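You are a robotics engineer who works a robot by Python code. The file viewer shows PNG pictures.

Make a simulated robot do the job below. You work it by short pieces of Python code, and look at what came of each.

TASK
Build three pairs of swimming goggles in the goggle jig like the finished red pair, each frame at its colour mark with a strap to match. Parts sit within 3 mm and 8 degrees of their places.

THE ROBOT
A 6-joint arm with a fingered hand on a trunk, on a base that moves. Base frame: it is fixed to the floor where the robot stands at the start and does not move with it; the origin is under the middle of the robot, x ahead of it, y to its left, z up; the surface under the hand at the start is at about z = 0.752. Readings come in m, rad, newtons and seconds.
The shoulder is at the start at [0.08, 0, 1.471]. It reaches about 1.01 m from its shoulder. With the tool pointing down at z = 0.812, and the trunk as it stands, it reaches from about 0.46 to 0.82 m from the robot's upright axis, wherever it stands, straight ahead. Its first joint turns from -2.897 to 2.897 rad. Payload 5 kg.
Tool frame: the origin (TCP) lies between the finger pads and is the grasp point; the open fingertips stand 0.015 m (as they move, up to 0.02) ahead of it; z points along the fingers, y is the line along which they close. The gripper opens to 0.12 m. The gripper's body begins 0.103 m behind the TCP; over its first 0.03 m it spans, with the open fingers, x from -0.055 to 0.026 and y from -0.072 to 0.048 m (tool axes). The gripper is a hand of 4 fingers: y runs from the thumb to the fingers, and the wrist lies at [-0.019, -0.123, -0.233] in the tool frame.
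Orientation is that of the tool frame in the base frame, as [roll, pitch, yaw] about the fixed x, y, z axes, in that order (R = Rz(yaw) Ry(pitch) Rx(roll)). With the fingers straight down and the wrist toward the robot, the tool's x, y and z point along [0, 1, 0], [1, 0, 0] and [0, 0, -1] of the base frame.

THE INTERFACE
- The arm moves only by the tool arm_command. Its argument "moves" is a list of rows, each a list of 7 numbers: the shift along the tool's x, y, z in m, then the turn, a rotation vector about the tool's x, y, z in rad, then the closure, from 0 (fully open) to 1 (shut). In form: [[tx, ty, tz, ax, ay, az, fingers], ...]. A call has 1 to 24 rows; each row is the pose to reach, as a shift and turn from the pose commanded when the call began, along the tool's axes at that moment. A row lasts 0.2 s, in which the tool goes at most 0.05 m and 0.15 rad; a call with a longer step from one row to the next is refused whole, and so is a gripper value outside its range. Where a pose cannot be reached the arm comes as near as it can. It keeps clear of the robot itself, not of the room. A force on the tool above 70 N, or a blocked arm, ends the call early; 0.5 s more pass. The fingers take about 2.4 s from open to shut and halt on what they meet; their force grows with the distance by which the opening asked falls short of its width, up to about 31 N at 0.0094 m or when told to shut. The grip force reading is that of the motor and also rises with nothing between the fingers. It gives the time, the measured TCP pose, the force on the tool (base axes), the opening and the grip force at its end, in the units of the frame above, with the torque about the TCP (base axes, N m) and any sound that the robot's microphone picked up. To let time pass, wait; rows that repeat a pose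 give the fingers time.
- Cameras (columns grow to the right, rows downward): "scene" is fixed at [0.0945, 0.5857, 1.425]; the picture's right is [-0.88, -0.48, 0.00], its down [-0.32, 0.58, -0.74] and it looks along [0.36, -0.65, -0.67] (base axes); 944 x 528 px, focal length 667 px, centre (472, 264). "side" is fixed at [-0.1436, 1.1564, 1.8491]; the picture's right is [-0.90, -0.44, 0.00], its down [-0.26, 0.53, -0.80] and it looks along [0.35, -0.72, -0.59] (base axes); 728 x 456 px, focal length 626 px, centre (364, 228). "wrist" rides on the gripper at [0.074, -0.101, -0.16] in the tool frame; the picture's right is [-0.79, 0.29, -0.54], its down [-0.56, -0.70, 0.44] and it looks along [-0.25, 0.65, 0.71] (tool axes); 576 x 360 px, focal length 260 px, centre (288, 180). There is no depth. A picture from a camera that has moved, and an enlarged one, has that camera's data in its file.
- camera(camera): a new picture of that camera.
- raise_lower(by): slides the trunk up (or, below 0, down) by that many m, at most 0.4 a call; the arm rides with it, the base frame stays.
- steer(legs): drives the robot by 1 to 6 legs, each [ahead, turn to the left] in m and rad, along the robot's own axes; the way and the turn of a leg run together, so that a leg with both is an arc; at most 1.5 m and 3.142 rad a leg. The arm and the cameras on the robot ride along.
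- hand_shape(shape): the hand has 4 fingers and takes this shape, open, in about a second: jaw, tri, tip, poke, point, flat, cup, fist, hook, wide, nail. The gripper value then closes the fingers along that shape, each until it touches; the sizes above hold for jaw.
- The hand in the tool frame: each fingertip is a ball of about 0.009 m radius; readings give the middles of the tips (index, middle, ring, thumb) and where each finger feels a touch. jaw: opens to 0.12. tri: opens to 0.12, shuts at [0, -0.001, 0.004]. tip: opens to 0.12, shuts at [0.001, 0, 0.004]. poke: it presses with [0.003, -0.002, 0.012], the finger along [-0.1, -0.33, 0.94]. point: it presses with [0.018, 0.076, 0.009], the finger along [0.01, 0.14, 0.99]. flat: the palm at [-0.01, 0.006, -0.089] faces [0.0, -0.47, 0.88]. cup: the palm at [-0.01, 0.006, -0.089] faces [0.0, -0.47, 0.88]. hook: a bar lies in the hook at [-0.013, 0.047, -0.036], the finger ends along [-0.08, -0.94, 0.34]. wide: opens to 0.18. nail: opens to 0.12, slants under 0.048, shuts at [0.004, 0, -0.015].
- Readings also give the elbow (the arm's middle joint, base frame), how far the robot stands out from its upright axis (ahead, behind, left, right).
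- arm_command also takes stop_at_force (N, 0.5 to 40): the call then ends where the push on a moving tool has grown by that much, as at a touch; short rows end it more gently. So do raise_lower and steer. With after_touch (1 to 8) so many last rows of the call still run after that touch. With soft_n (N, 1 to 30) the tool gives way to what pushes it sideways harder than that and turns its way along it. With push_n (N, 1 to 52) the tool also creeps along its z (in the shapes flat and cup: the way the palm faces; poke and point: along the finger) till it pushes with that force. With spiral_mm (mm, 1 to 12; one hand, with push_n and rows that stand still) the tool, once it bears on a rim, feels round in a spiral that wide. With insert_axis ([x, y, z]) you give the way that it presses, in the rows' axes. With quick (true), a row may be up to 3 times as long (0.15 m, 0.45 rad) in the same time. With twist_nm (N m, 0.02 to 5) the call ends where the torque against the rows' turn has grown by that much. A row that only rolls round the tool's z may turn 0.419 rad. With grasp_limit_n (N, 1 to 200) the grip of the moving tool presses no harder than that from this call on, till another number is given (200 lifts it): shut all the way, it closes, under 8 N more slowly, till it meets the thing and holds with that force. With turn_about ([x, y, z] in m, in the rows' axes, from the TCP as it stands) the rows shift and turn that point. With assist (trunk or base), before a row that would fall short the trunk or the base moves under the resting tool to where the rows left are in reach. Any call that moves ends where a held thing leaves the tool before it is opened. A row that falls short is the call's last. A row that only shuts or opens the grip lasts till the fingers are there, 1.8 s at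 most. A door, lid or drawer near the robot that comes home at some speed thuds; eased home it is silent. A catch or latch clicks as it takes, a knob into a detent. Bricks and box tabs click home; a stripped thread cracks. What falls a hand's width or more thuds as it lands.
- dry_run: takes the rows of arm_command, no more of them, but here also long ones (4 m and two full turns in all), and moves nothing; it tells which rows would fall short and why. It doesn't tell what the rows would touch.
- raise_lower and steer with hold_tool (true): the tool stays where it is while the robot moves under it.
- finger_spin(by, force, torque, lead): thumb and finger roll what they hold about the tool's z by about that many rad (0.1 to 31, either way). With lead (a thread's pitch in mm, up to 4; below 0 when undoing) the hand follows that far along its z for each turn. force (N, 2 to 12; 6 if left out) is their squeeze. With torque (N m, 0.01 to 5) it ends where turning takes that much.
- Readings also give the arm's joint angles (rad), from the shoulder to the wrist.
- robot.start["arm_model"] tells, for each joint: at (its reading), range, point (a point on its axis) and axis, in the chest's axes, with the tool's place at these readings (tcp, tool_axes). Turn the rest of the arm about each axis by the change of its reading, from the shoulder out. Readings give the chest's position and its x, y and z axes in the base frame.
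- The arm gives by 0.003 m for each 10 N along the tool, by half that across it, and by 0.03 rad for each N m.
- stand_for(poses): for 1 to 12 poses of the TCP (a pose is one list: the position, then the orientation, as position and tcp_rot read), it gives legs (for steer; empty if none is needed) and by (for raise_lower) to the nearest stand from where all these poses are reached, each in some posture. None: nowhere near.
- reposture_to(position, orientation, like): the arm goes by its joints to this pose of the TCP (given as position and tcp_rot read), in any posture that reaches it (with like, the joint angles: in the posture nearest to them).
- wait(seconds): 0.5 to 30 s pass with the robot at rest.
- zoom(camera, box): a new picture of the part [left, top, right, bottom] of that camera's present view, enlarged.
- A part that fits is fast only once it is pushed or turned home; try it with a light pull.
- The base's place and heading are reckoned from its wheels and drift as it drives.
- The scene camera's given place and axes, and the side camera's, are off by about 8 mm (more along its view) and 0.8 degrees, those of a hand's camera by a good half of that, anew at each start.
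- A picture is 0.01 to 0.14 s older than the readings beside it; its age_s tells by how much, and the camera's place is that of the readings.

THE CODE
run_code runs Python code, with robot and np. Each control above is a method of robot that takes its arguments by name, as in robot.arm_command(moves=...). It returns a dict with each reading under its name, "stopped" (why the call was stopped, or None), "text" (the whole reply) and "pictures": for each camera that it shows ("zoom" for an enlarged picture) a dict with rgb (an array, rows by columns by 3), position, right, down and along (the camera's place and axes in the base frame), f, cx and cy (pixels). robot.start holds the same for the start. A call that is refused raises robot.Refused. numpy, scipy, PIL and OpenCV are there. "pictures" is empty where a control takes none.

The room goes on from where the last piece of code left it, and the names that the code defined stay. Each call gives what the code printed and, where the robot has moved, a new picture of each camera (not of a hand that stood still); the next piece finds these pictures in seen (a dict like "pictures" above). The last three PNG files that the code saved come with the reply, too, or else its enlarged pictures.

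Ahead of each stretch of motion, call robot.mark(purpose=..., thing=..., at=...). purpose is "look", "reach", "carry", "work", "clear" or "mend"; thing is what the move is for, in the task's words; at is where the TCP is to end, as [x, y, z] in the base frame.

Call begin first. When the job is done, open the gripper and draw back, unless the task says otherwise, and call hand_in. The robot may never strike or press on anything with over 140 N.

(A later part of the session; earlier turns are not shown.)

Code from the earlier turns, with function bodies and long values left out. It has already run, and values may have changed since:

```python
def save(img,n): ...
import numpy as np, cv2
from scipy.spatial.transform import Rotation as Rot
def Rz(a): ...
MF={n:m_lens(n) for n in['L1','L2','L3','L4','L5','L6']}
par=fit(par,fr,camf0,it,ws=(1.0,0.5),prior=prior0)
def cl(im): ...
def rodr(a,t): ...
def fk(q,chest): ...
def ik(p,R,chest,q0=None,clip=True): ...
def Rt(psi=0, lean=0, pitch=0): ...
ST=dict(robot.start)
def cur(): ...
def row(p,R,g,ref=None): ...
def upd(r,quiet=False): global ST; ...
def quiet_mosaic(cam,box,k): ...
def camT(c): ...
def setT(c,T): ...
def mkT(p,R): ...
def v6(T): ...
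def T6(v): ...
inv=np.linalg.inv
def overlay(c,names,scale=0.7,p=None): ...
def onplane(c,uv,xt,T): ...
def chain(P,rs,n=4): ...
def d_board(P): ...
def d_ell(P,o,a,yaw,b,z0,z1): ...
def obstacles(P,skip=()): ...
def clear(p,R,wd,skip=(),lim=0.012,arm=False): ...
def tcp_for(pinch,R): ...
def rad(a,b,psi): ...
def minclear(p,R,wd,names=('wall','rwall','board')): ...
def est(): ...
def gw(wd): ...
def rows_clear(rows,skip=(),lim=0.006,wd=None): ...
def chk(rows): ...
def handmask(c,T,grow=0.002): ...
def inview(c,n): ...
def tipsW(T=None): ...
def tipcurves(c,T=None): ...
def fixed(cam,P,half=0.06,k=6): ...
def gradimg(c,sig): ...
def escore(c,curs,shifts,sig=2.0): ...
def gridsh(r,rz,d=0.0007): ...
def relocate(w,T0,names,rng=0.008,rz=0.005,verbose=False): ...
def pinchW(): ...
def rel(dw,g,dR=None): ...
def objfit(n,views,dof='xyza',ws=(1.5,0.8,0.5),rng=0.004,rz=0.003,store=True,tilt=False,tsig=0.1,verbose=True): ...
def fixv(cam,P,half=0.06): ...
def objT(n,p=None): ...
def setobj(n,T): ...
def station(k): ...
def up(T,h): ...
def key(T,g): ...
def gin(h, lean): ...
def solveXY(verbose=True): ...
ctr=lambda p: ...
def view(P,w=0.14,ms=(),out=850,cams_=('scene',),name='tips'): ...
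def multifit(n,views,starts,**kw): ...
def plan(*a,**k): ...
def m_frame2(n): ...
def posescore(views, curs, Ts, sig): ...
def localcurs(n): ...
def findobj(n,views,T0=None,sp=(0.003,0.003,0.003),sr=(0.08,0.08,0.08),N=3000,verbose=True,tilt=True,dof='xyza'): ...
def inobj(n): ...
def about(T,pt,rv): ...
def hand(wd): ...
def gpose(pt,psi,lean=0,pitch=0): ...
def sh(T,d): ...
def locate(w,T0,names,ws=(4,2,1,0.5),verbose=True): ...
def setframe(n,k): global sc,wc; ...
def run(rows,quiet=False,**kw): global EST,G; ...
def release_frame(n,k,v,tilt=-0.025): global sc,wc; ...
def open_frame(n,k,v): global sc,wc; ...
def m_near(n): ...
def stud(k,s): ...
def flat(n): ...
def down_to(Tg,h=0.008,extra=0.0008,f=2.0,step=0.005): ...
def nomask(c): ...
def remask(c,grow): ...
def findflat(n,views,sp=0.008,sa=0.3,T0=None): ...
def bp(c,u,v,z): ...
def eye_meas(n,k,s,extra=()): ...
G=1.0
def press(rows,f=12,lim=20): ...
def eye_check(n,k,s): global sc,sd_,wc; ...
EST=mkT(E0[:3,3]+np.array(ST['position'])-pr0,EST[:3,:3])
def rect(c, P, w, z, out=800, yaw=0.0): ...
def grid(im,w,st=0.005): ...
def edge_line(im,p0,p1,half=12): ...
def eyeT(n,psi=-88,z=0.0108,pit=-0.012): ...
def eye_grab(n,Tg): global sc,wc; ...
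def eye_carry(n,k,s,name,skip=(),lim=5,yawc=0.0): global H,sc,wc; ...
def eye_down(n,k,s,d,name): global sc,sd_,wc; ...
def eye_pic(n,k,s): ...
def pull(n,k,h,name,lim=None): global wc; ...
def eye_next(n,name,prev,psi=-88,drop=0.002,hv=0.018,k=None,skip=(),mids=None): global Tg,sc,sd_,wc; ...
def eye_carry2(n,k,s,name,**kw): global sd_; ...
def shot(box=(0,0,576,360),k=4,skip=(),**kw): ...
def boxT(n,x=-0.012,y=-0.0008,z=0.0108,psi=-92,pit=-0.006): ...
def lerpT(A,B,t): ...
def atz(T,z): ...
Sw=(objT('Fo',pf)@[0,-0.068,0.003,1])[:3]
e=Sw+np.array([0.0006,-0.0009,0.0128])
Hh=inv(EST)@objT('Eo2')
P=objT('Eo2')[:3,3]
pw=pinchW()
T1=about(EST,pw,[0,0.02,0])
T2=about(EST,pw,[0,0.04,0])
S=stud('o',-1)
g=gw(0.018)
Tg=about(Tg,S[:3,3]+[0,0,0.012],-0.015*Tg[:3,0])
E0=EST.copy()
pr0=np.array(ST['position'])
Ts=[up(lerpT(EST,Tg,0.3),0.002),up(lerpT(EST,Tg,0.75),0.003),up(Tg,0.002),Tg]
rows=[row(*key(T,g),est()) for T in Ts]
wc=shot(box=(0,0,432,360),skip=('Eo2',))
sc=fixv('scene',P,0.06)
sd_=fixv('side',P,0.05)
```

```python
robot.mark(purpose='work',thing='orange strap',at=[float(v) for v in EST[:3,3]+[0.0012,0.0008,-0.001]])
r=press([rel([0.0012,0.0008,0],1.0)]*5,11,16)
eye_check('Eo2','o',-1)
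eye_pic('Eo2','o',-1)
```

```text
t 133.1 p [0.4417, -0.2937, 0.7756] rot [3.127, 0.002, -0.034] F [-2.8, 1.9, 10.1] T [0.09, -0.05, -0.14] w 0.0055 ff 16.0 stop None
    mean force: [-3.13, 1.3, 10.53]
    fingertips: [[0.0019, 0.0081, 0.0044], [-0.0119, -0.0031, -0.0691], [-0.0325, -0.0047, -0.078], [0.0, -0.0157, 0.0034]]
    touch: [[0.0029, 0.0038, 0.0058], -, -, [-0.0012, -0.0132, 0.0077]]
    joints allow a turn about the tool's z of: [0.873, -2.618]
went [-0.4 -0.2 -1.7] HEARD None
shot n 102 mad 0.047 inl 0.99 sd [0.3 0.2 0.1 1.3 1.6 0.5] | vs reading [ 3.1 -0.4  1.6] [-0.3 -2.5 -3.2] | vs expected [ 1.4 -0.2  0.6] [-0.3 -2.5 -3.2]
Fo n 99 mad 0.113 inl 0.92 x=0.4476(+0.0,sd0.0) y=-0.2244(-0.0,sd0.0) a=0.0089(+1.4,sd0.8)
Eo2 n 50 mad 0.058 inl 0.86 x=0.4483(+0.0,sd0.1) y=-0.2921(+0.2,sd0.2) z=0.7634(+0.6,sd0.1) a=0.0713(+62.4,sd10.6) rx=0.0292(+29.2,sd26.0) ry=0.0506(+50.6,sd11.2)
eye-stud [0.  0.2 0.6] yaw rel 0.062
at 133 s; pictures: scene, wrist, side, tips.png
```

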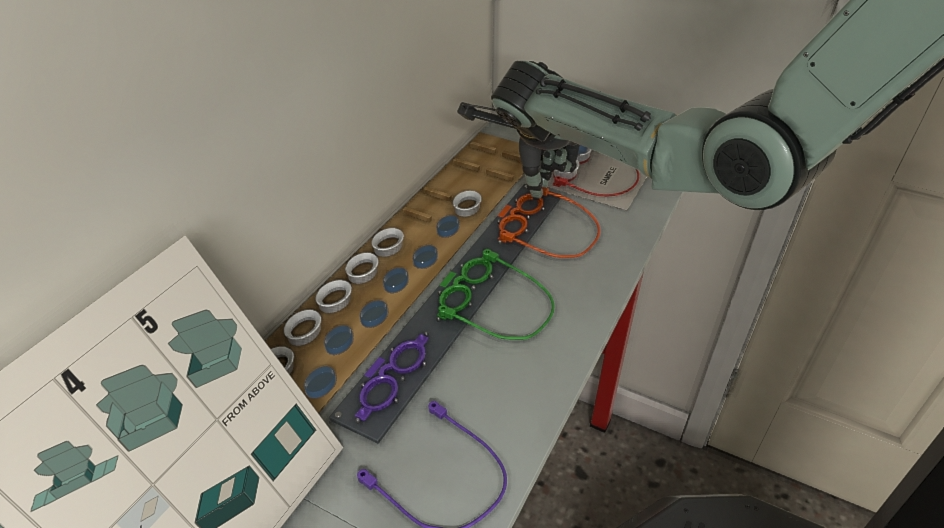

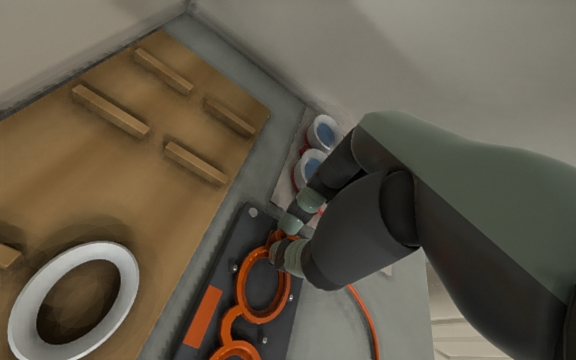

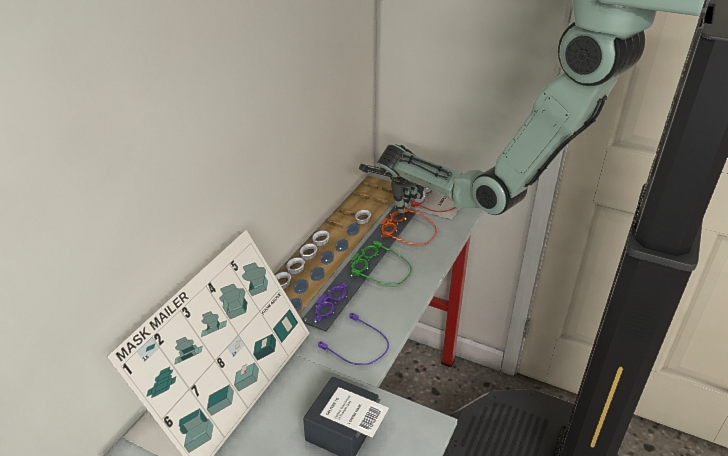

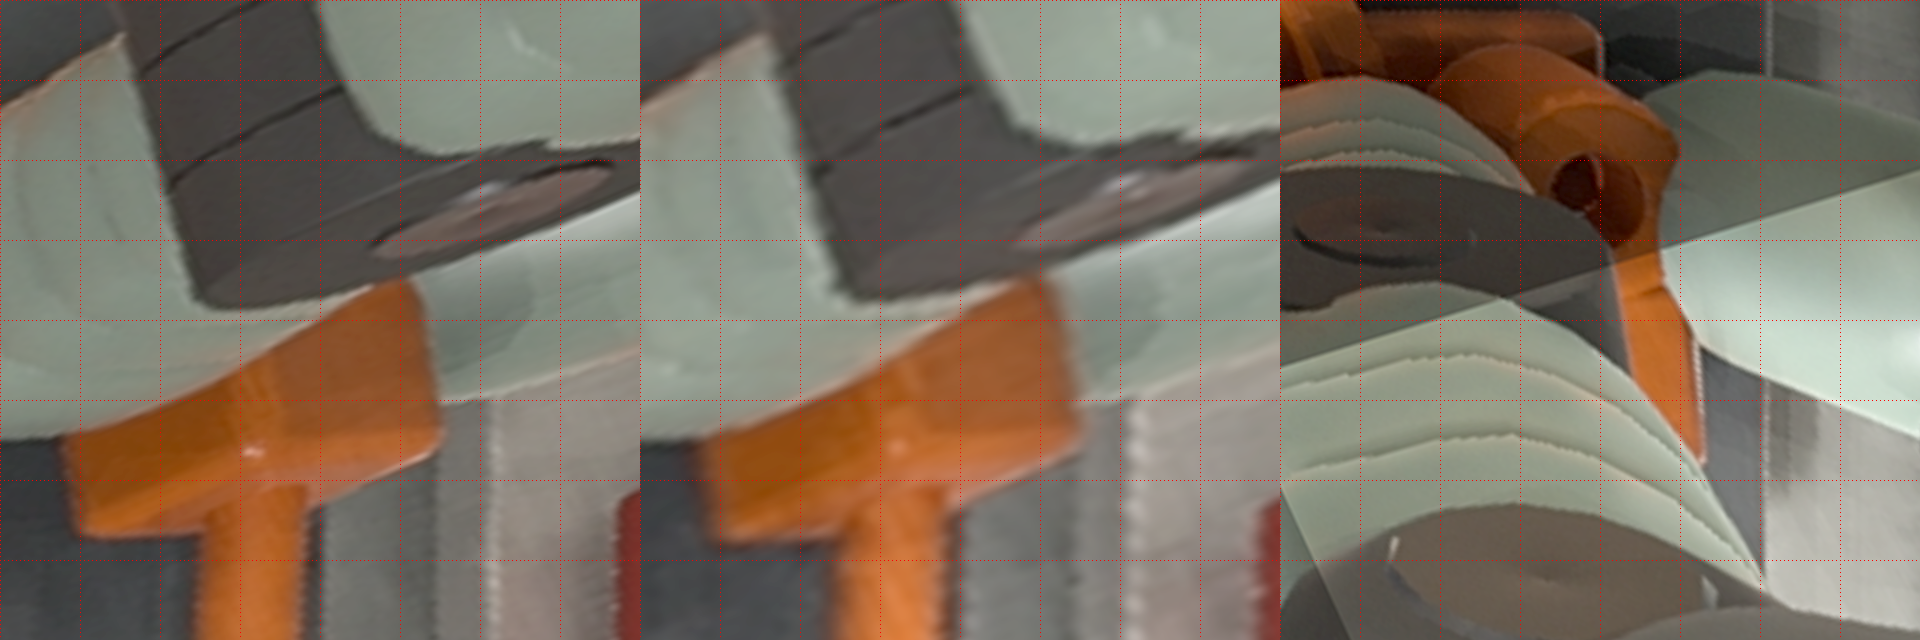

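```python
S=stud('o',-1); g=gw(0.017)
Tg=S@gpose([-0.0016,0.0,0.0142],-92); Tg=about(Tg,S[:3,3]+[0,0,0.014],-0.02*Tg[:3,0])
robot.mark(purpose='mend',thing='orange strap',at=[float(v) for v in Tg[:3,3]])
E0=EST.copy(); pr0=np.array(ST['position'])
r=run([rel([-0.0008,0.0004,0.0045],1.0),rel([-0.0008,0.0004,0.0045],g)],grasp_limit_n=5)
EST[:3,3]=E0[:3,3]+np.array(ST['position'])-pr0
wc=shot(box=(0,0,432,360),skip=('Eo2',))
print(np.round((Tg[:3,3]-EST[:3,3])*1000,1))
sc=fixv('scene',P,0.06); sd_=fixv('side',P,0.05)
flat('Fo'); objfit('Fo',[wc,fixv('scene',objT('Fo')[:3,3],0.09)],rng=0,ws=(0.8,0.5),dof='xya')
p=findobj('Eo2',[remask(wc,0.0),remask(sc,0.0),remask(sd_,0.0)],sp=(0.0006,0.0006,0.001),sr=(0.05,0.1,0.1))
print('eye-stud',np.round((objT('Eo2')[:3,3]-stud('o',-1)[:3,3])*1000,1)); inobj('Fo')
eye_pic('Eo2','o',-1)
```

```text
t 134.8 p [0.4409, -0.2929, 0.7739] rot [3.127, 0.006, -0.032] F [0.3, -0.2, 0.4] T [0.03, -0.03, -0.02] w 0.0172 ff 0.0 stop None
    fingertips: [[0.0018, 0.0161, 0.0047], [-0.0119, -0.0031, -0.0691], [-0.0325, -0.0047, -0.078], [0.0, -0.0225, 0.0034]]
    touch: [-, -, -, [-0.0078, -0.0255, 0.0145]]
    joints allow a turn about the tool's z of: [0.873, -2.618]
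shot n 106 mad 0.053 inl 1.00 sd [0.3 0.2 0.1 1.3 1.6 0.5] | vs reading [ 3.2 -0.1  2.5] [ 0.2 -2.4 -0.5] | vs expected [0.  0.3 0.8] [0.7 4.1 4.8]
[2.1 0.8 4.6]
Fo n 88 mad 0.097 inl 0.88 x=0.4477(+0.0,sd0.0) y=-0.2241(+0.2,sd0.0) a=0.0105(+1.6,sd0.8)
Eo2 n 86 mad 0.058 inl 0.95 pos [ 0.4485 -0.2923  0.7644] yaw -0.151 tilt -0.009 -0.093 | moved [ 0.2 -0.1  1. ] sd [ 0.1  0.1  0.1 10.6 12.5 10.4]
eye-stud [ 0.2 -0.1  1.6]
 tips in Fo [[-3.2, -85.1, 12.2], [-3.4, -46.4, 12.9]] touch [-11.1 -43.3   1.8]
at 135 s; pictures: scene, wrist, side, tips.png
```

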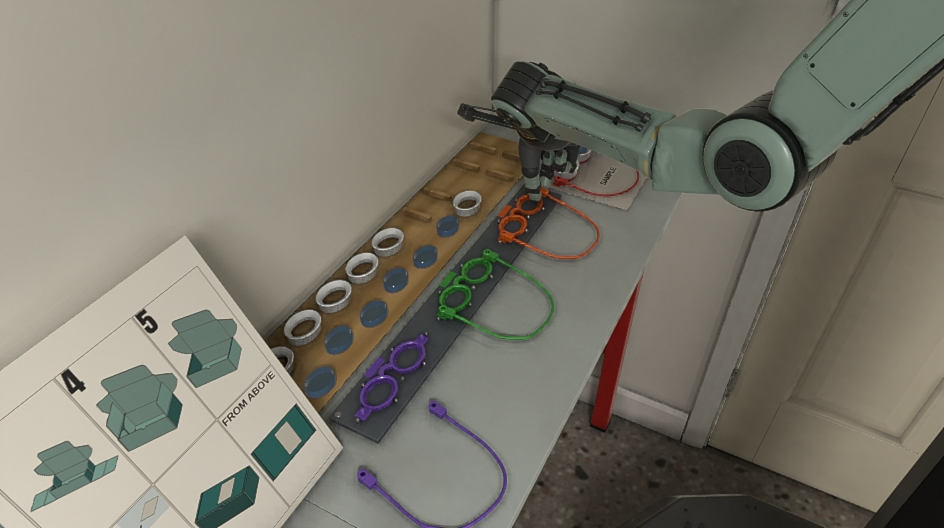

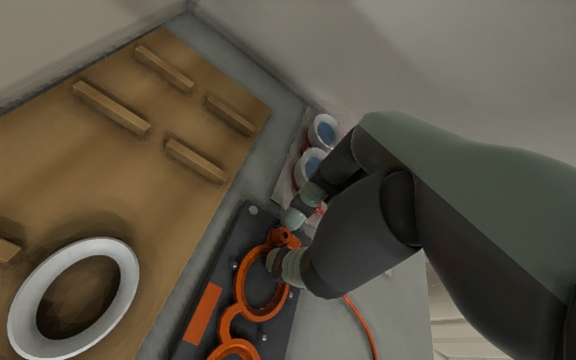

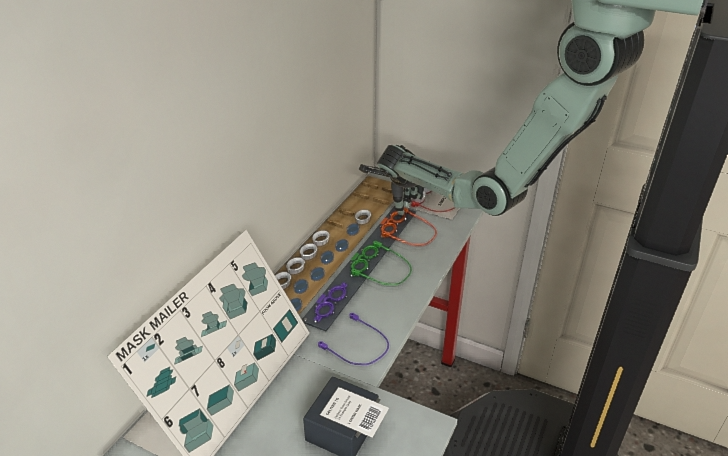

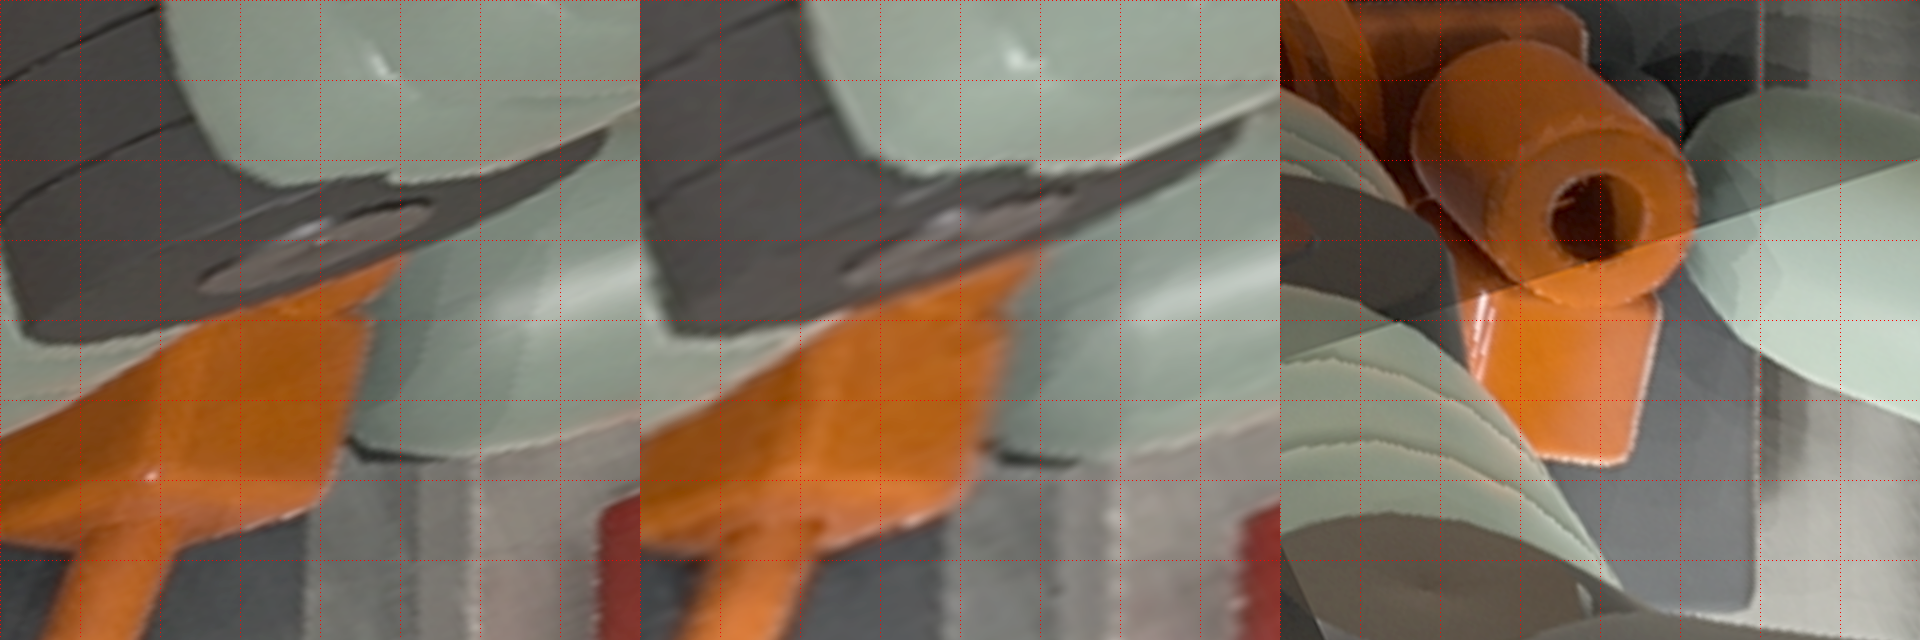

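```python
S=stud('o',-1); g=G
def eg(yaw):
    T=S@T6(np.array([0,0,0,0,0,yaw]))@gpose([-0.0008,-0.0005,0.0128],-92); return about(T,S[:3,3]+[0,0,0.013],-0.02*T[:3,0])
Tg=eg(-0.17)
robot.mark(purpose='mend',thing='orange strap',at=[float(v) for v in Tg[:3,3]])
rows=[row(*key(up(lerpT(EST,Tg,0.45),0.002),g),est()),row(*key(Tg,g),est()),row(*key(Tg,g),est()),row(*key(Tg,1.0),est())]
r=run(rows,grasp_limit_n=6)
wc=shot(box=(0,0,432,360),skip=('Eo2',)); inobj('Fo')
sc=fixv('scene',P,0.06); sd_=fixv('side',P,0.05)
p=findobj('Eo2',[remask(wc,0.0),remask(sc,0.0),remask(sd_,0.0)],sp=(0.0006,0.0006,0.001),sr=(0.05,0.1,0.1))
print('eye-stud',np.round((objT('Eo2')[:3,3]-stud('o',-1)[:3,3])*1000,1))
eye_pic('Eo2','o',-1)
```

```text
t 136.6 p [0.4434, -0.2927, 0.7787] rot [3.115, 0.006, -0.194] F [-1.2, -0.6, -0.2] T [0.0, -0.01, 0.03] w 0.0092 ff 6.2 stop None
    mean force: [-0.22, -0.29, 0.01]
    fingertips: [[0.0014, 0.0114, 0.0049], [-0.012, -0.0035, -0.061], [-0.0329, -0.0083, -0.0702], [0.0005, -0.0153, 0.0028]]
    touch: [[0.0029, 0.0051, 0.0051], -, -, [0.0004, -0.0086, 0.0039]]
    joints allow a turn about the tool's z of: [0.698, -2.793]
shot n 87 mad 0.042 inl 0.98 sd [0.3 0.2 0.2 1.3 1.8 0.6] | vs reading [ 3.5 -0.1  1.4] [ 0.9 -1.  -1.3] | vs expected [-0.1 -0.4  0.6] [-4.4  6.1 -0.8]
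 tips in Fo [[-2.4, -80.2, 15.8], [2.2, -53.8, 17.2]] touch [  0.3 -74.3  15.4] touch [  0.7 -60.4  16.3]
Eo2 n 65 mad 0.049 inl 0.91 pos [ 0.4488 -0.292   0.7645] yaw 0.045 tilt 0.084 -0.107 | moved [0.3 0.3 0.1] sd [ 0.1  0.2  0.1 10.8 18.5  7.8]
eye-stud [0.4 0.1 1.7]
at 137 s; pictures: scene, wrist, side, tips.png
```

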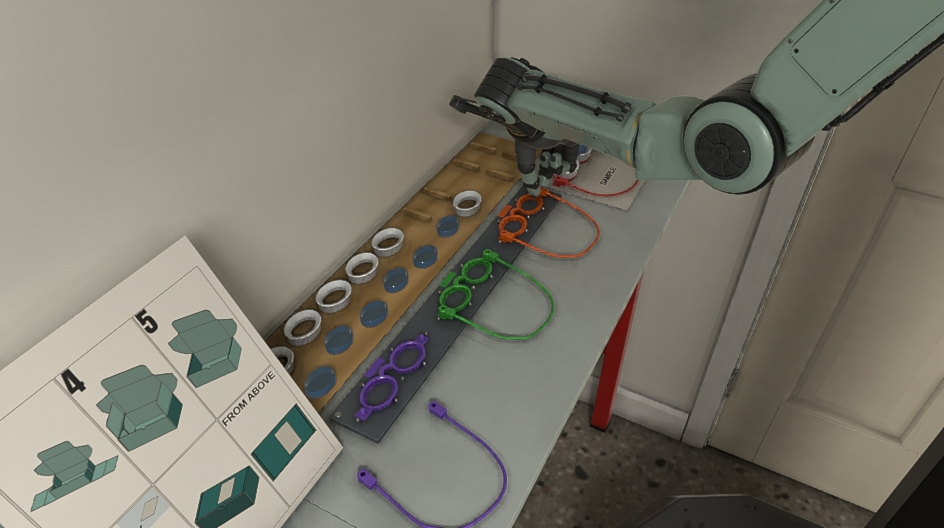

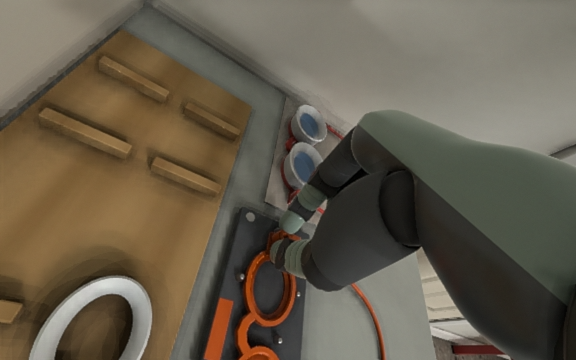

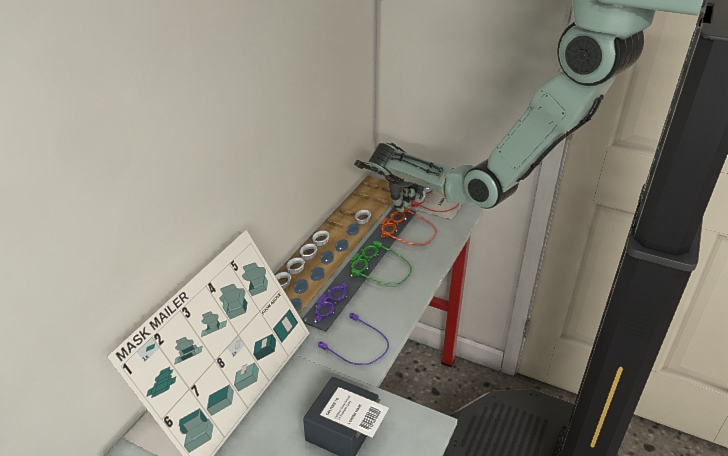

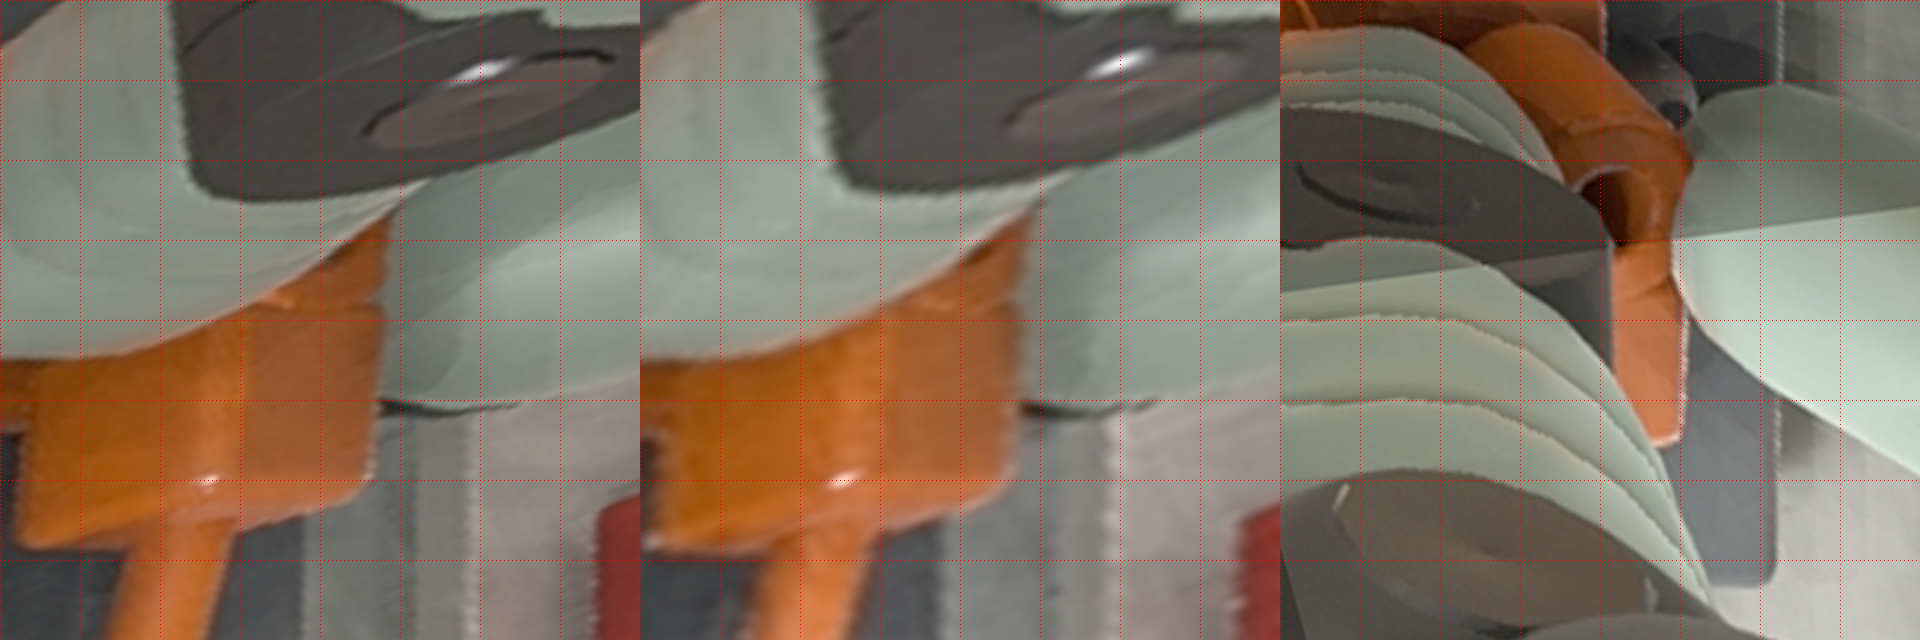

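```python
robot.mark(purpose='work',thing='orange strap',at=[float(v) for v in EST[:3,3]+[0,0,-0.002]])
r=press([rel([0,0,0],1.0)]*5,8,10)
eye_check('Eo2','o',-1); inobj('Fo')
eye_pic('Eo2','o',-1)
```

```text
t 138.1 p [0.4434, -0.2926, 0.7753] rot [3.119, 0.004, -0.196] F [-0.3, 0.8, 7.2] T [0.01, -0.04, -0.02] w 0.0080 ff 10.5 stop None
    mean force: [0.13, 0.77, 5.89]
    fingertips: [[0.0022, 0.0119, 0.0045], [-0.0109, -0.003, -0.0693], [-0.0335, -0.0044, -0.078], [0.0005, -0.0153, 0.0028]]
    touch: [[0.0021, 0.0063, 0.0065], -, -, [-0.0001, -0.0088, 0.0051]]
    joints allow a turn about the tool's z of: [0.698, -2.793]
    heard: snap
went [ 0.   0.1 -3.4] HEARD snap
shot n 91 mad 0.045 inl 1.00 sd [0.3 0.2 0.2 1.3 1.8 0.6] | vs reading [ 4.2 -0.2  1.9] [ 0.4 -1.   0.1] | vs expected [ 0.7 -0.1  0.5] [ 0.4 -1.   0.1]
Fo n 94 mad 0.090 inl 0.91 x=0.4478(+0.2,sd0.0) y=-0.2244(-0.2,sd0.0) a=0.0093(-1.1,sd0.8)
Eo2 n 44 mad 0.066 inl 0.86 x=0.4482(-0.3,sd0.1) y=-0.2928(-0.4,sd0.2) z=0.7625(-0.3,sd0.1) a=0.0930(+83.7,sd20.1) rx=-0.0126(-12.6,sd23.6) ry=0.0067(+6.7,sd10.8)
eye-stud [-0.3 -0.4 -0.3] yaw rel 0.084
 tips in Fo [[-1.1, -80.6, 13.3], [2.7, -53.6, 14.4]] touch [ -0.1 -75.1  11.1] touch [  0.8 -59.9  12.2]
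at 138 s; pictures: scene, wrist, side, tips.png
```

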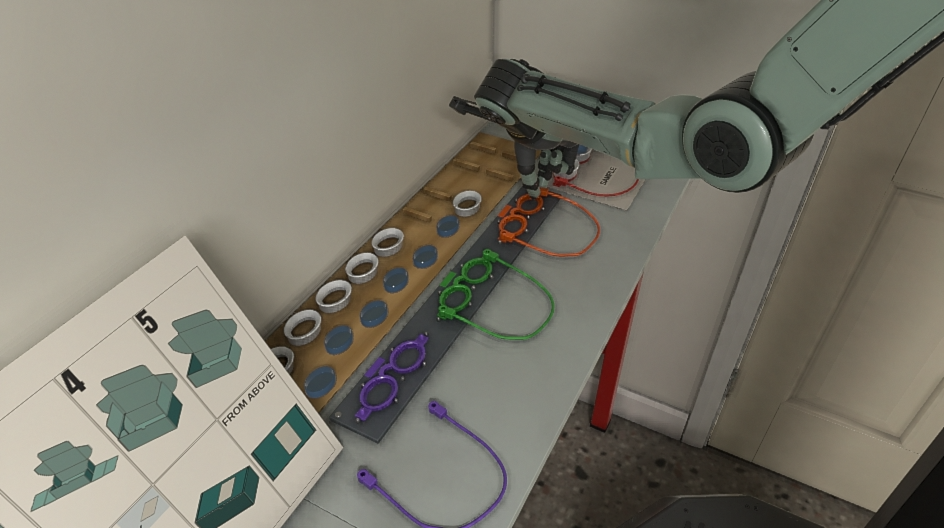

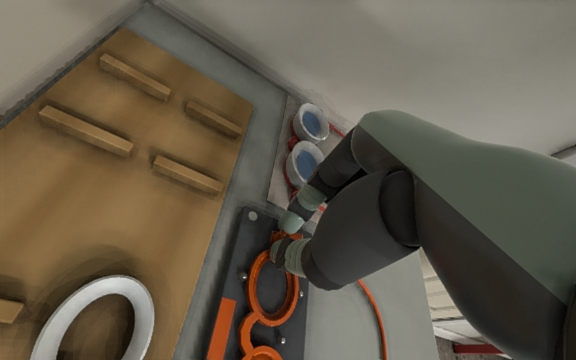

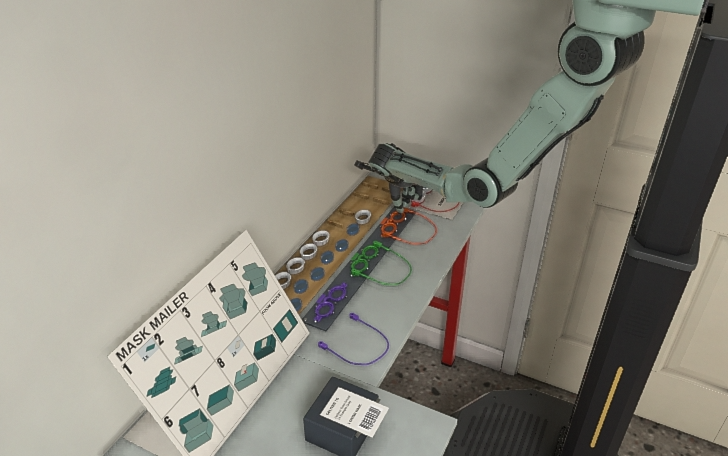

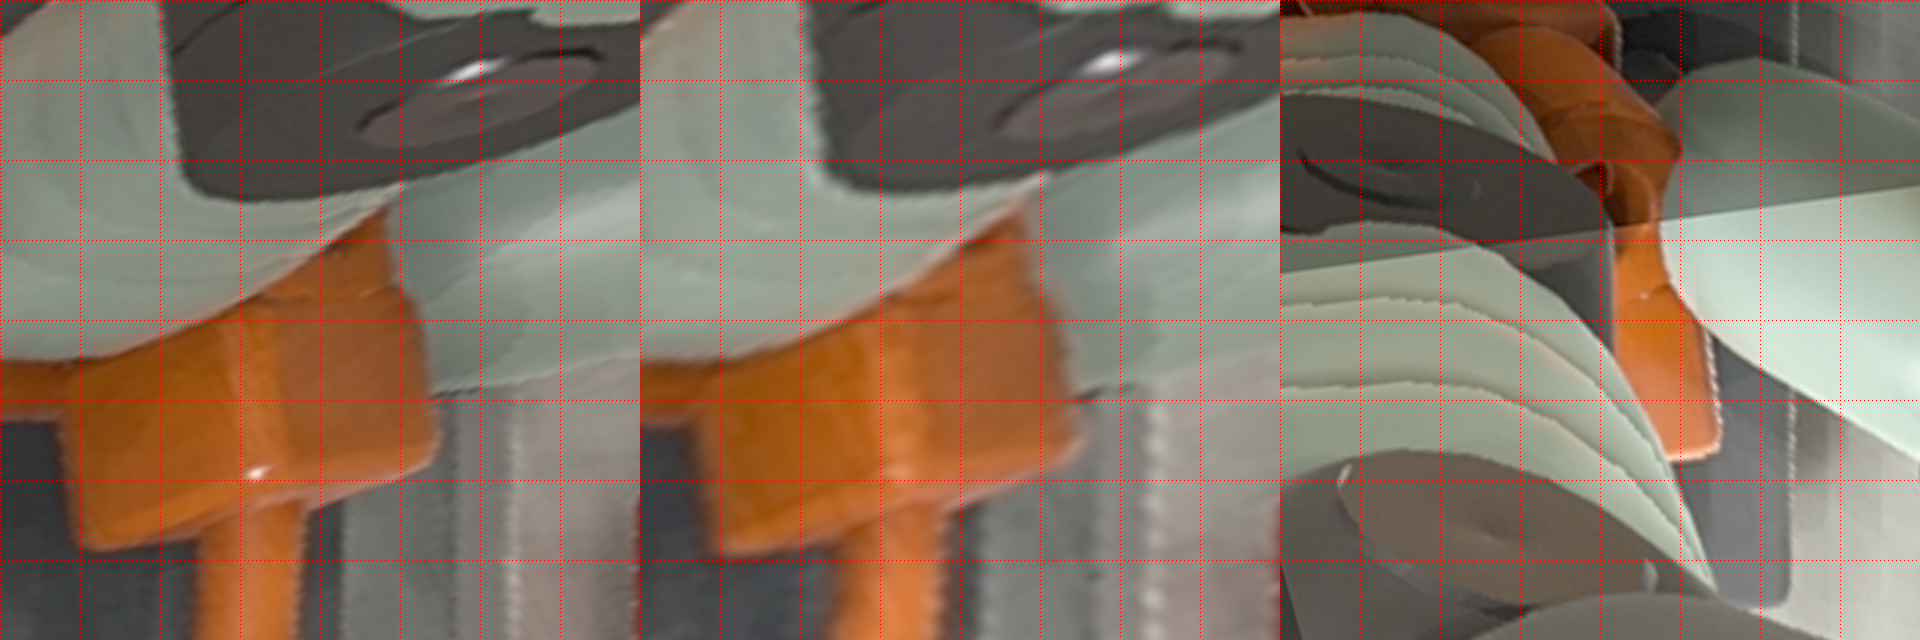

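```python
par['Eo2a']=0.14
pull('Eo2','o',0.007,'orange strap',lim=7)
for n in ('Ep1','Ep2'):
    P=objT(n)[:3,3]; flat(n)
    findflat(n,[fixv('scene',P,0.05),fixv('side',P,0.05)],sp=0.001,sa=0.05)
scf=fixv('scene',objT('Fp')[:3,3],0.1); flat('Fp'); objfit('Fp',[scf],rng=0,ws=(0.8,0.5),dof='xya')
```

```text
t 138.9 p [0.4449, -0.292, 0.778] rot [3.119, 0.007, -0.195] F [-1.5, 0.0, 0.3] T [0.02, 0.02, 0.02] w 0.0068 ff 3.7 stop None
    fingertips: [[0.0018, 0.012, 0.0054], [-0.0109, -0.003, -0.0693], [-0.0331, -0.0045, -0.0765], [-0.0002, -0.0156, 0.004]]
    touch: [[0.0012, 0.0058, 0.0053], -, -, [-0.0007, -0.0074, 0.0048]]
    joints allow a turn about the tool's z of: [0.698, -2.793]
shot n 102 mad 0.060 inl 0.99 sd [0.3 0.2 0.2 1.3 1.9 0.6] | vs reading [ 2.3 -0.7  2. ] [ 2.2  0.7 -0.8] | vs expected [-1.9 -0.6  0. ] [2.4 4.6 0.1]
Fo n 101 mad 0.059 inl 0.94 x=0.4487(+0.8,sd0.0) y=-0.2244(+0.0,sd0.1) z=0.7607(+1.0,sd0.0) a=0.0036(-5.8,sd0.8) rx=-0.0021(-2.1,sd1.0) ry=-0.0170(-17.0,sd3.2)
Eo2 n 50 mad 0.046 inl 0.94 x=0.4481(-0.1,sd0.1) y=-0.2928(-0.0,sd0.2) z=0.7637(+1.2,sd0.1) a=0.1294(-10.6,sd9.6) rx=-0.0186(-6.0,sd23.1) ry=-0.0286(-35.3,sd8.8)
part in frame [-7.900e-01 -6.848e+01  2.870e+00 -2.000e-02 -1.000e-02  1.300e-01]
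Ep1 n 115 mad 0.071 inl 0.98 pos [0.4002 0.29   0.7508] yaw -0.175 tilt -0.000 -0.000 | moved [-0.  -0.3  0. ] sd [0.  0.  4.3]
Ep2 n 112 mad 0.048 inl 1.00 pos [0.3789 0.172  0.7508] yaw -0.178 tilt 0.000 -0.000 | moved [-0.  -0.2  0. ] sd [0.  0.  4.1]
Fp n 88 mad 0.062 inl 0.97 x=0.4476(-0.1,sd0.0) y=0.1562(-0.0,sd0.0) a=0.0063(-1.0,sd0.7)
at 139 s; pictures: scene, wrist, side, pull.png
```

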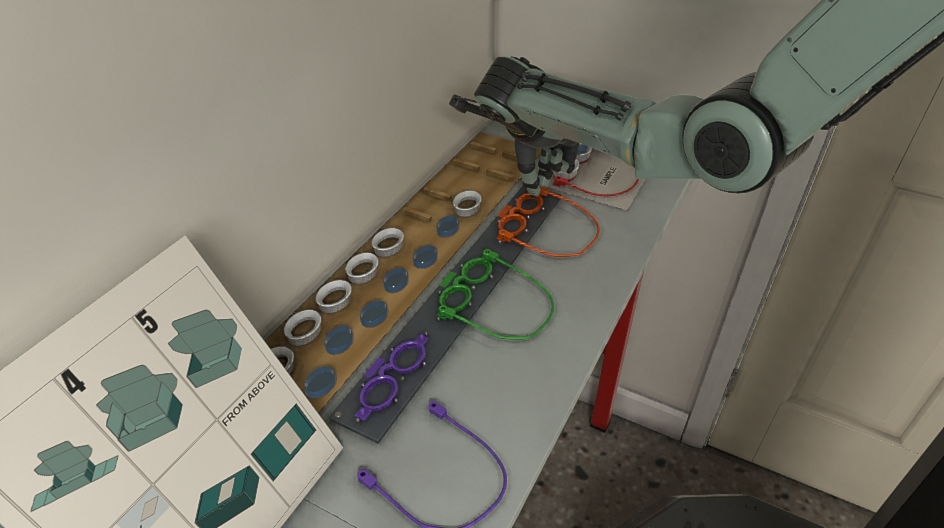

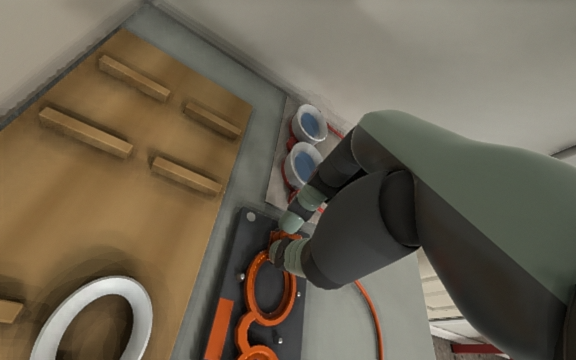

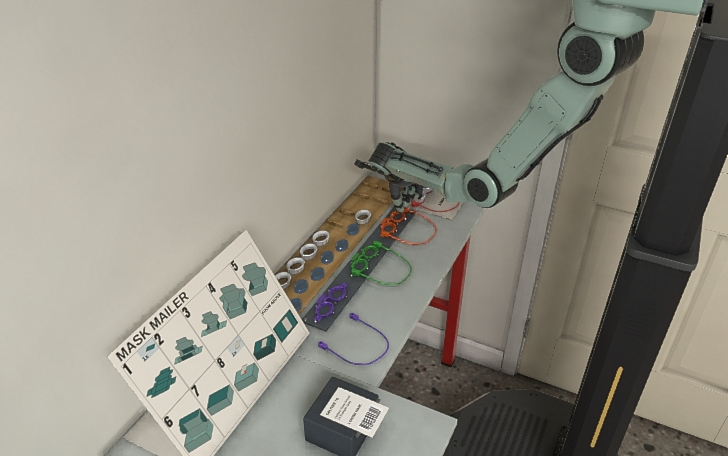

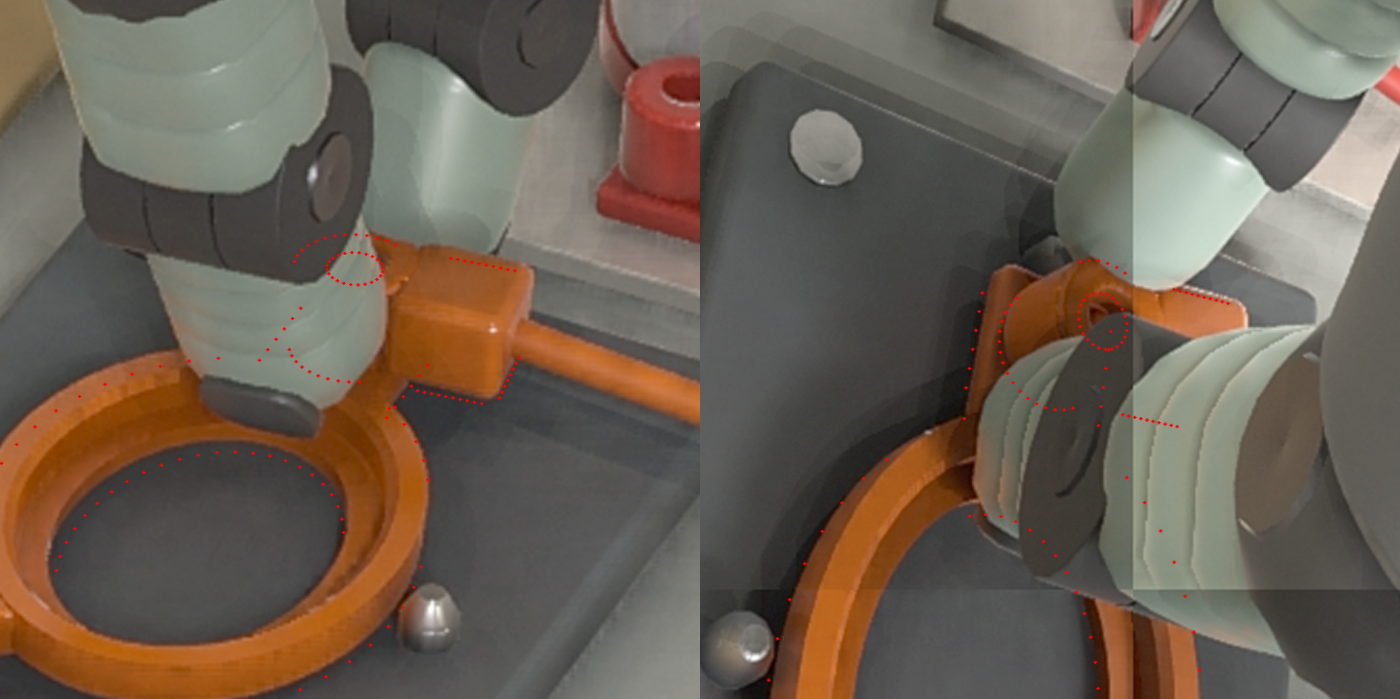

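```python
def eyeG(To,psi=-92,x=-0.0023,z=0.0108,pit=-0.004,lean=0):
    T=To@gpose([x,0,z],psi,lean); return about(T,(To@[x,0,z,1])[:3],pit*T[:3,0])
def reach_ok(T,g=0.85):
    t=robot.dry_run(moves=[[float(v) for v in row(*key(T,g),est())]])['text']; return 'ok' if t.startswith('every') else t[:110]
for lean in (0,-10,10):
  for psi in (-92,-85,-77):
    for nm,To in (('Ep1',objT('Ep1')),('stud+',stud('p',1))):
        T=eyeG(To,psi,lean=lean); print(lean,psi,nm,clear(T[:3,3],T[:3,:3],0.02,skip=('Ep1','Fp'),lim=0.03).replace('surf','s'),'|',clear(up(T,0.025)[:3,3],T[:3,:3],0.02,skip=('Ep1','Fp'),lim=0.02),'|',reach_ok(T),reach_ok(up(T,0.025)))
```

```text
0 -92 Ep1 s/nail:-0.6 board/cam:14.1 |  | would fall short: row 1 (row 1: the arm is stretched; short by 0.005 m and 0.0 rad; the last pose is in reach  ok
0 -92 stud+ board/cam:-4.0 pins/thb:1.2 s/nail:2.8 | board/cam:8.6 | ok ok
0 -85 Ep1 s/nail:-0.6 board/cam:25.0 |  | ok ok
0 -85 stud+ pins/thb:1.6 s/nail:2.8 board/cam:8.5 |  | ok ok
0 -77 Ep1 s/nail:-0.6 |  | ok ok
0 -77 stud+ pins/thb:2.3 s/nail:2.8 board/thb:18.1 |  | ok ok
-10 -92 Ep1 board/cam:-19.2 s/nail:-1.1 | board/cam:-6.7 | would fall short: row 1 (row 1: the arm is stretched; short by 0.045 m and 0.017 rad; the last pose is in reac would fall short: row 1 (row 1: the arm is stretched; short by 0.013 m and 0.0 rad; the last pose is in reach 
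-10 -92 stud+ board/cam:-28.0 pins/thb:1.3 s/nail:2.3 | board/cam:-25.3 | would fall short: row 1 (row 1: the arm is stretched; short by 0.003 m and 0.0 rad; the last pose is in reach  ok
-10 -85 Ep1 board/cam:-8.8 s/nail:-1.1 | board/cam:3.7 | would fall short: row 1 (row 1: the arm is stretched; short by 0.032 m and 0.017 rad; the last pose is in reac would fall short: row 1 (row 1: the arm is stretched; short by 0.003 m and 0.0 rad; the last pose is in reach 
-10 -85 stud+ board/cam:-25.3 pins/thb:1.7 s/nail:2.3 | board/cam:-12.7 | ok ok
-10 -77 Ep1 s/nail:-1.1 board/cam:4.9 | board/cam:17.4 | would fall short: row 1 (row 1: the arm is stretched; short by 0.013 m and 0.0 rad; the last pose is in reach  ok
-10 -77 stud+ board/cam:-9.4 s/nail:2.3 pins/thb:2.4 | board/cam:3.2 | ok ok
10 -92 Ep1 s/nail:-1.3 |  | ok ok
10 -92 stud+ pins/thb:1.1 s/nail:2.1 board/thb:14.7 |  | ok ok
10 -85 Ep1 s/nail:-1.3 |  | ok ok
10 -85 stud+ pins/thb:1.6 s/nail:2.1 board/thb:17.2 |  | ok ok
10 -77 Ep1 s/nail:-1.3 |  | ok ok
10 -77 stud+ s/nail:2.1 pins/thb:2.2 board/thb:19.7 |  | ok ok
at 139 s; pictures: scene, wrist, side
```

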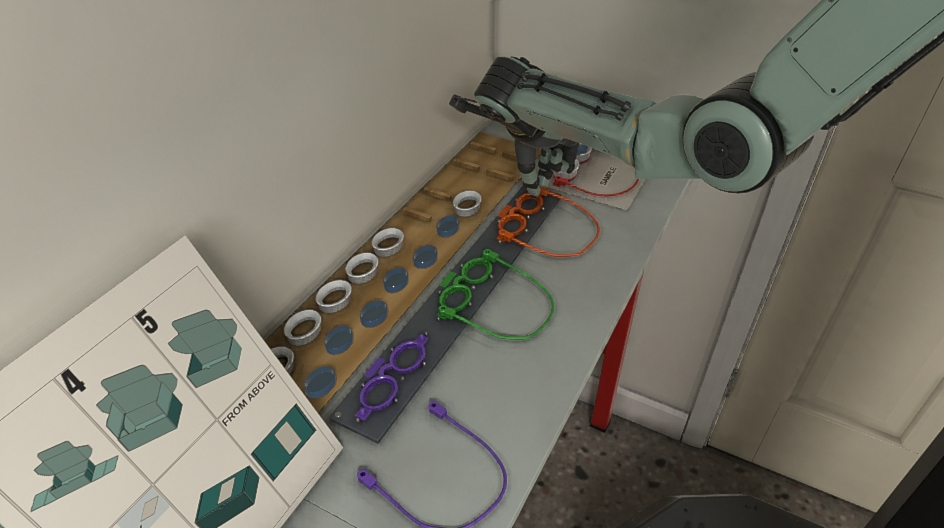

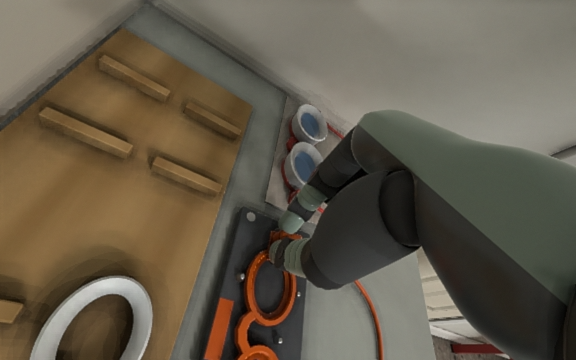

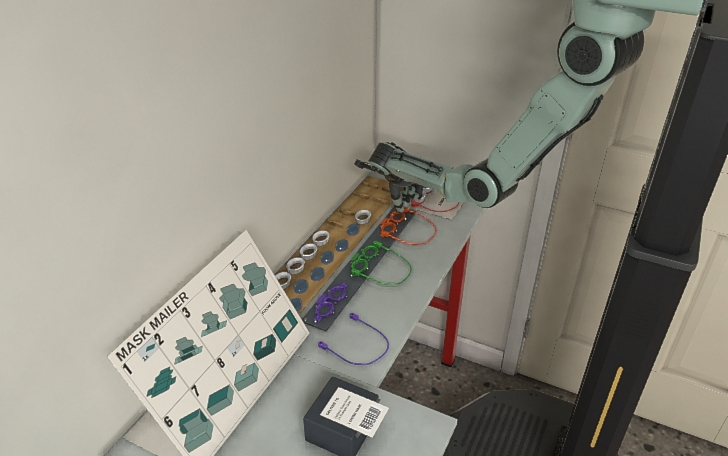

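```python
for nm,To in (('Ep1',objT('Ep1')),('stud+',stud('p',1))):
    T=eyeG(To,-91,lean=6); print(nm,clear(T[:3,3],T[:3,:3],0.02,skip=('Ep1','Fp'),lim=0.04,arm=True),reach_ok(up(T,-0.004)),reach_ok(up(T,0.028)))
setobj('Eo2',stud('o',-1)); par['Eo2a']=0.135
n='Ep1'; P=objT(n)[:3,3]; g=gw(0.02)
Tg=eyeG(objT(n),-91,lean=6); Th=up(Tg,0.018)
robot.mark(purpose='clear',thing='orange strap',at=[float(v) for v in EST[:3,3]+[0,0,0.02]])
r=run([rel([0,0,-0.0008],g)],grasp_limit_n=6)
keys=[key(sh(EST,[0,0,0.018]),g),key(sh(EST,[-0.005,0.025,0.034]),g),key(sh(Th,[0,-0.04,0.025]),g),key(Th,g)]
rows=plan(keys,step=0.046,rnd=0.008)
ok=chk(rows); print(len(rows),ok); rows_clear(rows,skip=(),lim=0.008)
```

```text
Ep1 surf/nail:-1.1 board/thb:31.6 ok ok
stud+ pins/thb:1.2 surf/nail:2.3 board/thb:14.3 ok ok
t 140.6 p [0.4444, -0.2919, 0.7779] rot [3.119, 0.007, -0.195] F [0.5, 0.8, -0.9] T [0.01, 0.0, 0.02] w 0.0184 ff 0.2 stop None
    fingertips: [[0.0009, 0.0202, 0.0051], [-0.0115, -0.0057, -0.0575], [-0.033, -0.008, -0.0665], [-0.0004, -0.0212, 0.0036]]
    joints allow a turn about the tool's z of: [0.698, -2.793]
15 True
at 141 s; pictures: scene, wrist, side
```

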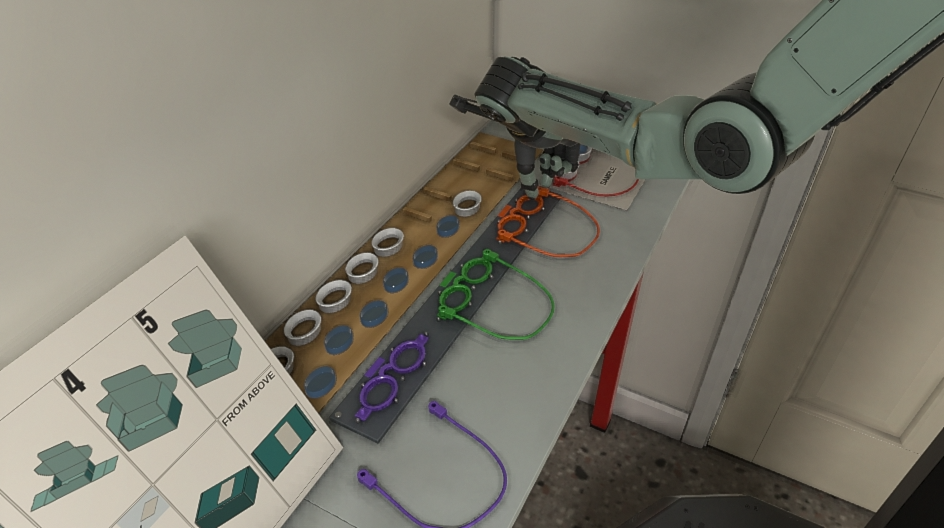

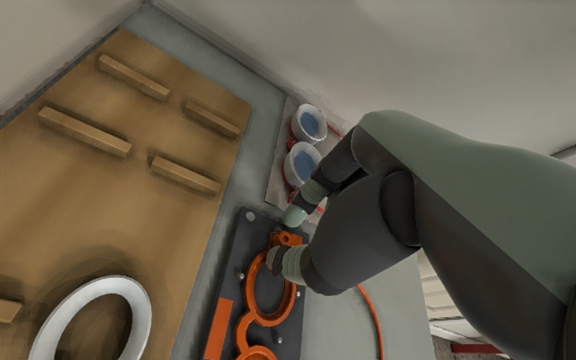

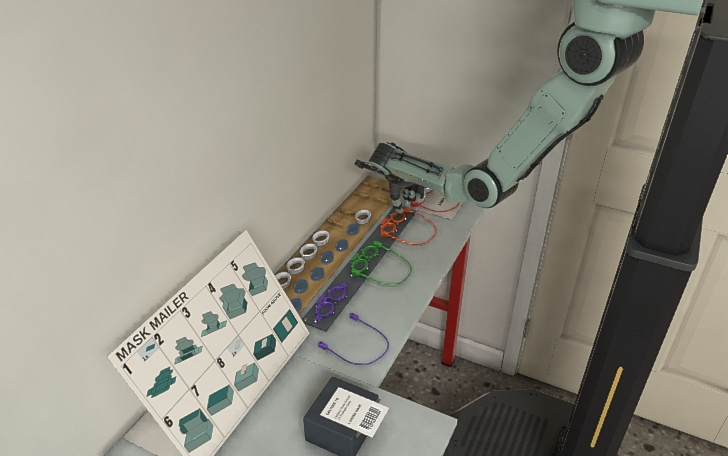

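```python
wc=shot(box=(0,0,432,360),skip=('Eo2',))
S=stud('o',-1)[:3,3]; sc=fixv('scene',S,0.05); sd_=fixv('side',S,0.05)
flat('Fo'); objfit('Fo',[wc,fixv('scene',objT('Fo')[:3,3],0.09)],rng=0,ws=(0.8,0.5),dof='xyza')
S=stud('o',-1)[:3,3]; ya=par['Foa']
w6=setT(robot.zoom(camera='wrist',box=[240,205,336,265])['pictures']['zoom'],camT(wc))
ims=[rect(c,S+[-0.005,0,0],0.04,S[2]+0.0102,yaw=ya) for c in (w6,sc)]
save(np.hstack([grid(i,0.04) for i in ims]),'e2')
```

```text
shot n 92 mad 0.049 inl 0.99 sd [0.3 0.3 0.2 1.5 2.  0.7] | vs reading [ 2.4 -1.   1.7] [ 2.8 -2.6  1.9] | vs expected [-0.4 -0.1  0.5] [ 0.6 -3.2  2.6]
Fo n 55 mad 0.082 inl 0.89 x=0.4477(-0.2,sd0.0) y=-0.2243(+0.1,sd0.1) z=0.7597(-0.0,sd0.1) a=0.0093(-0.0,sd0.9)
at 141 s; pictures: e2.png
```

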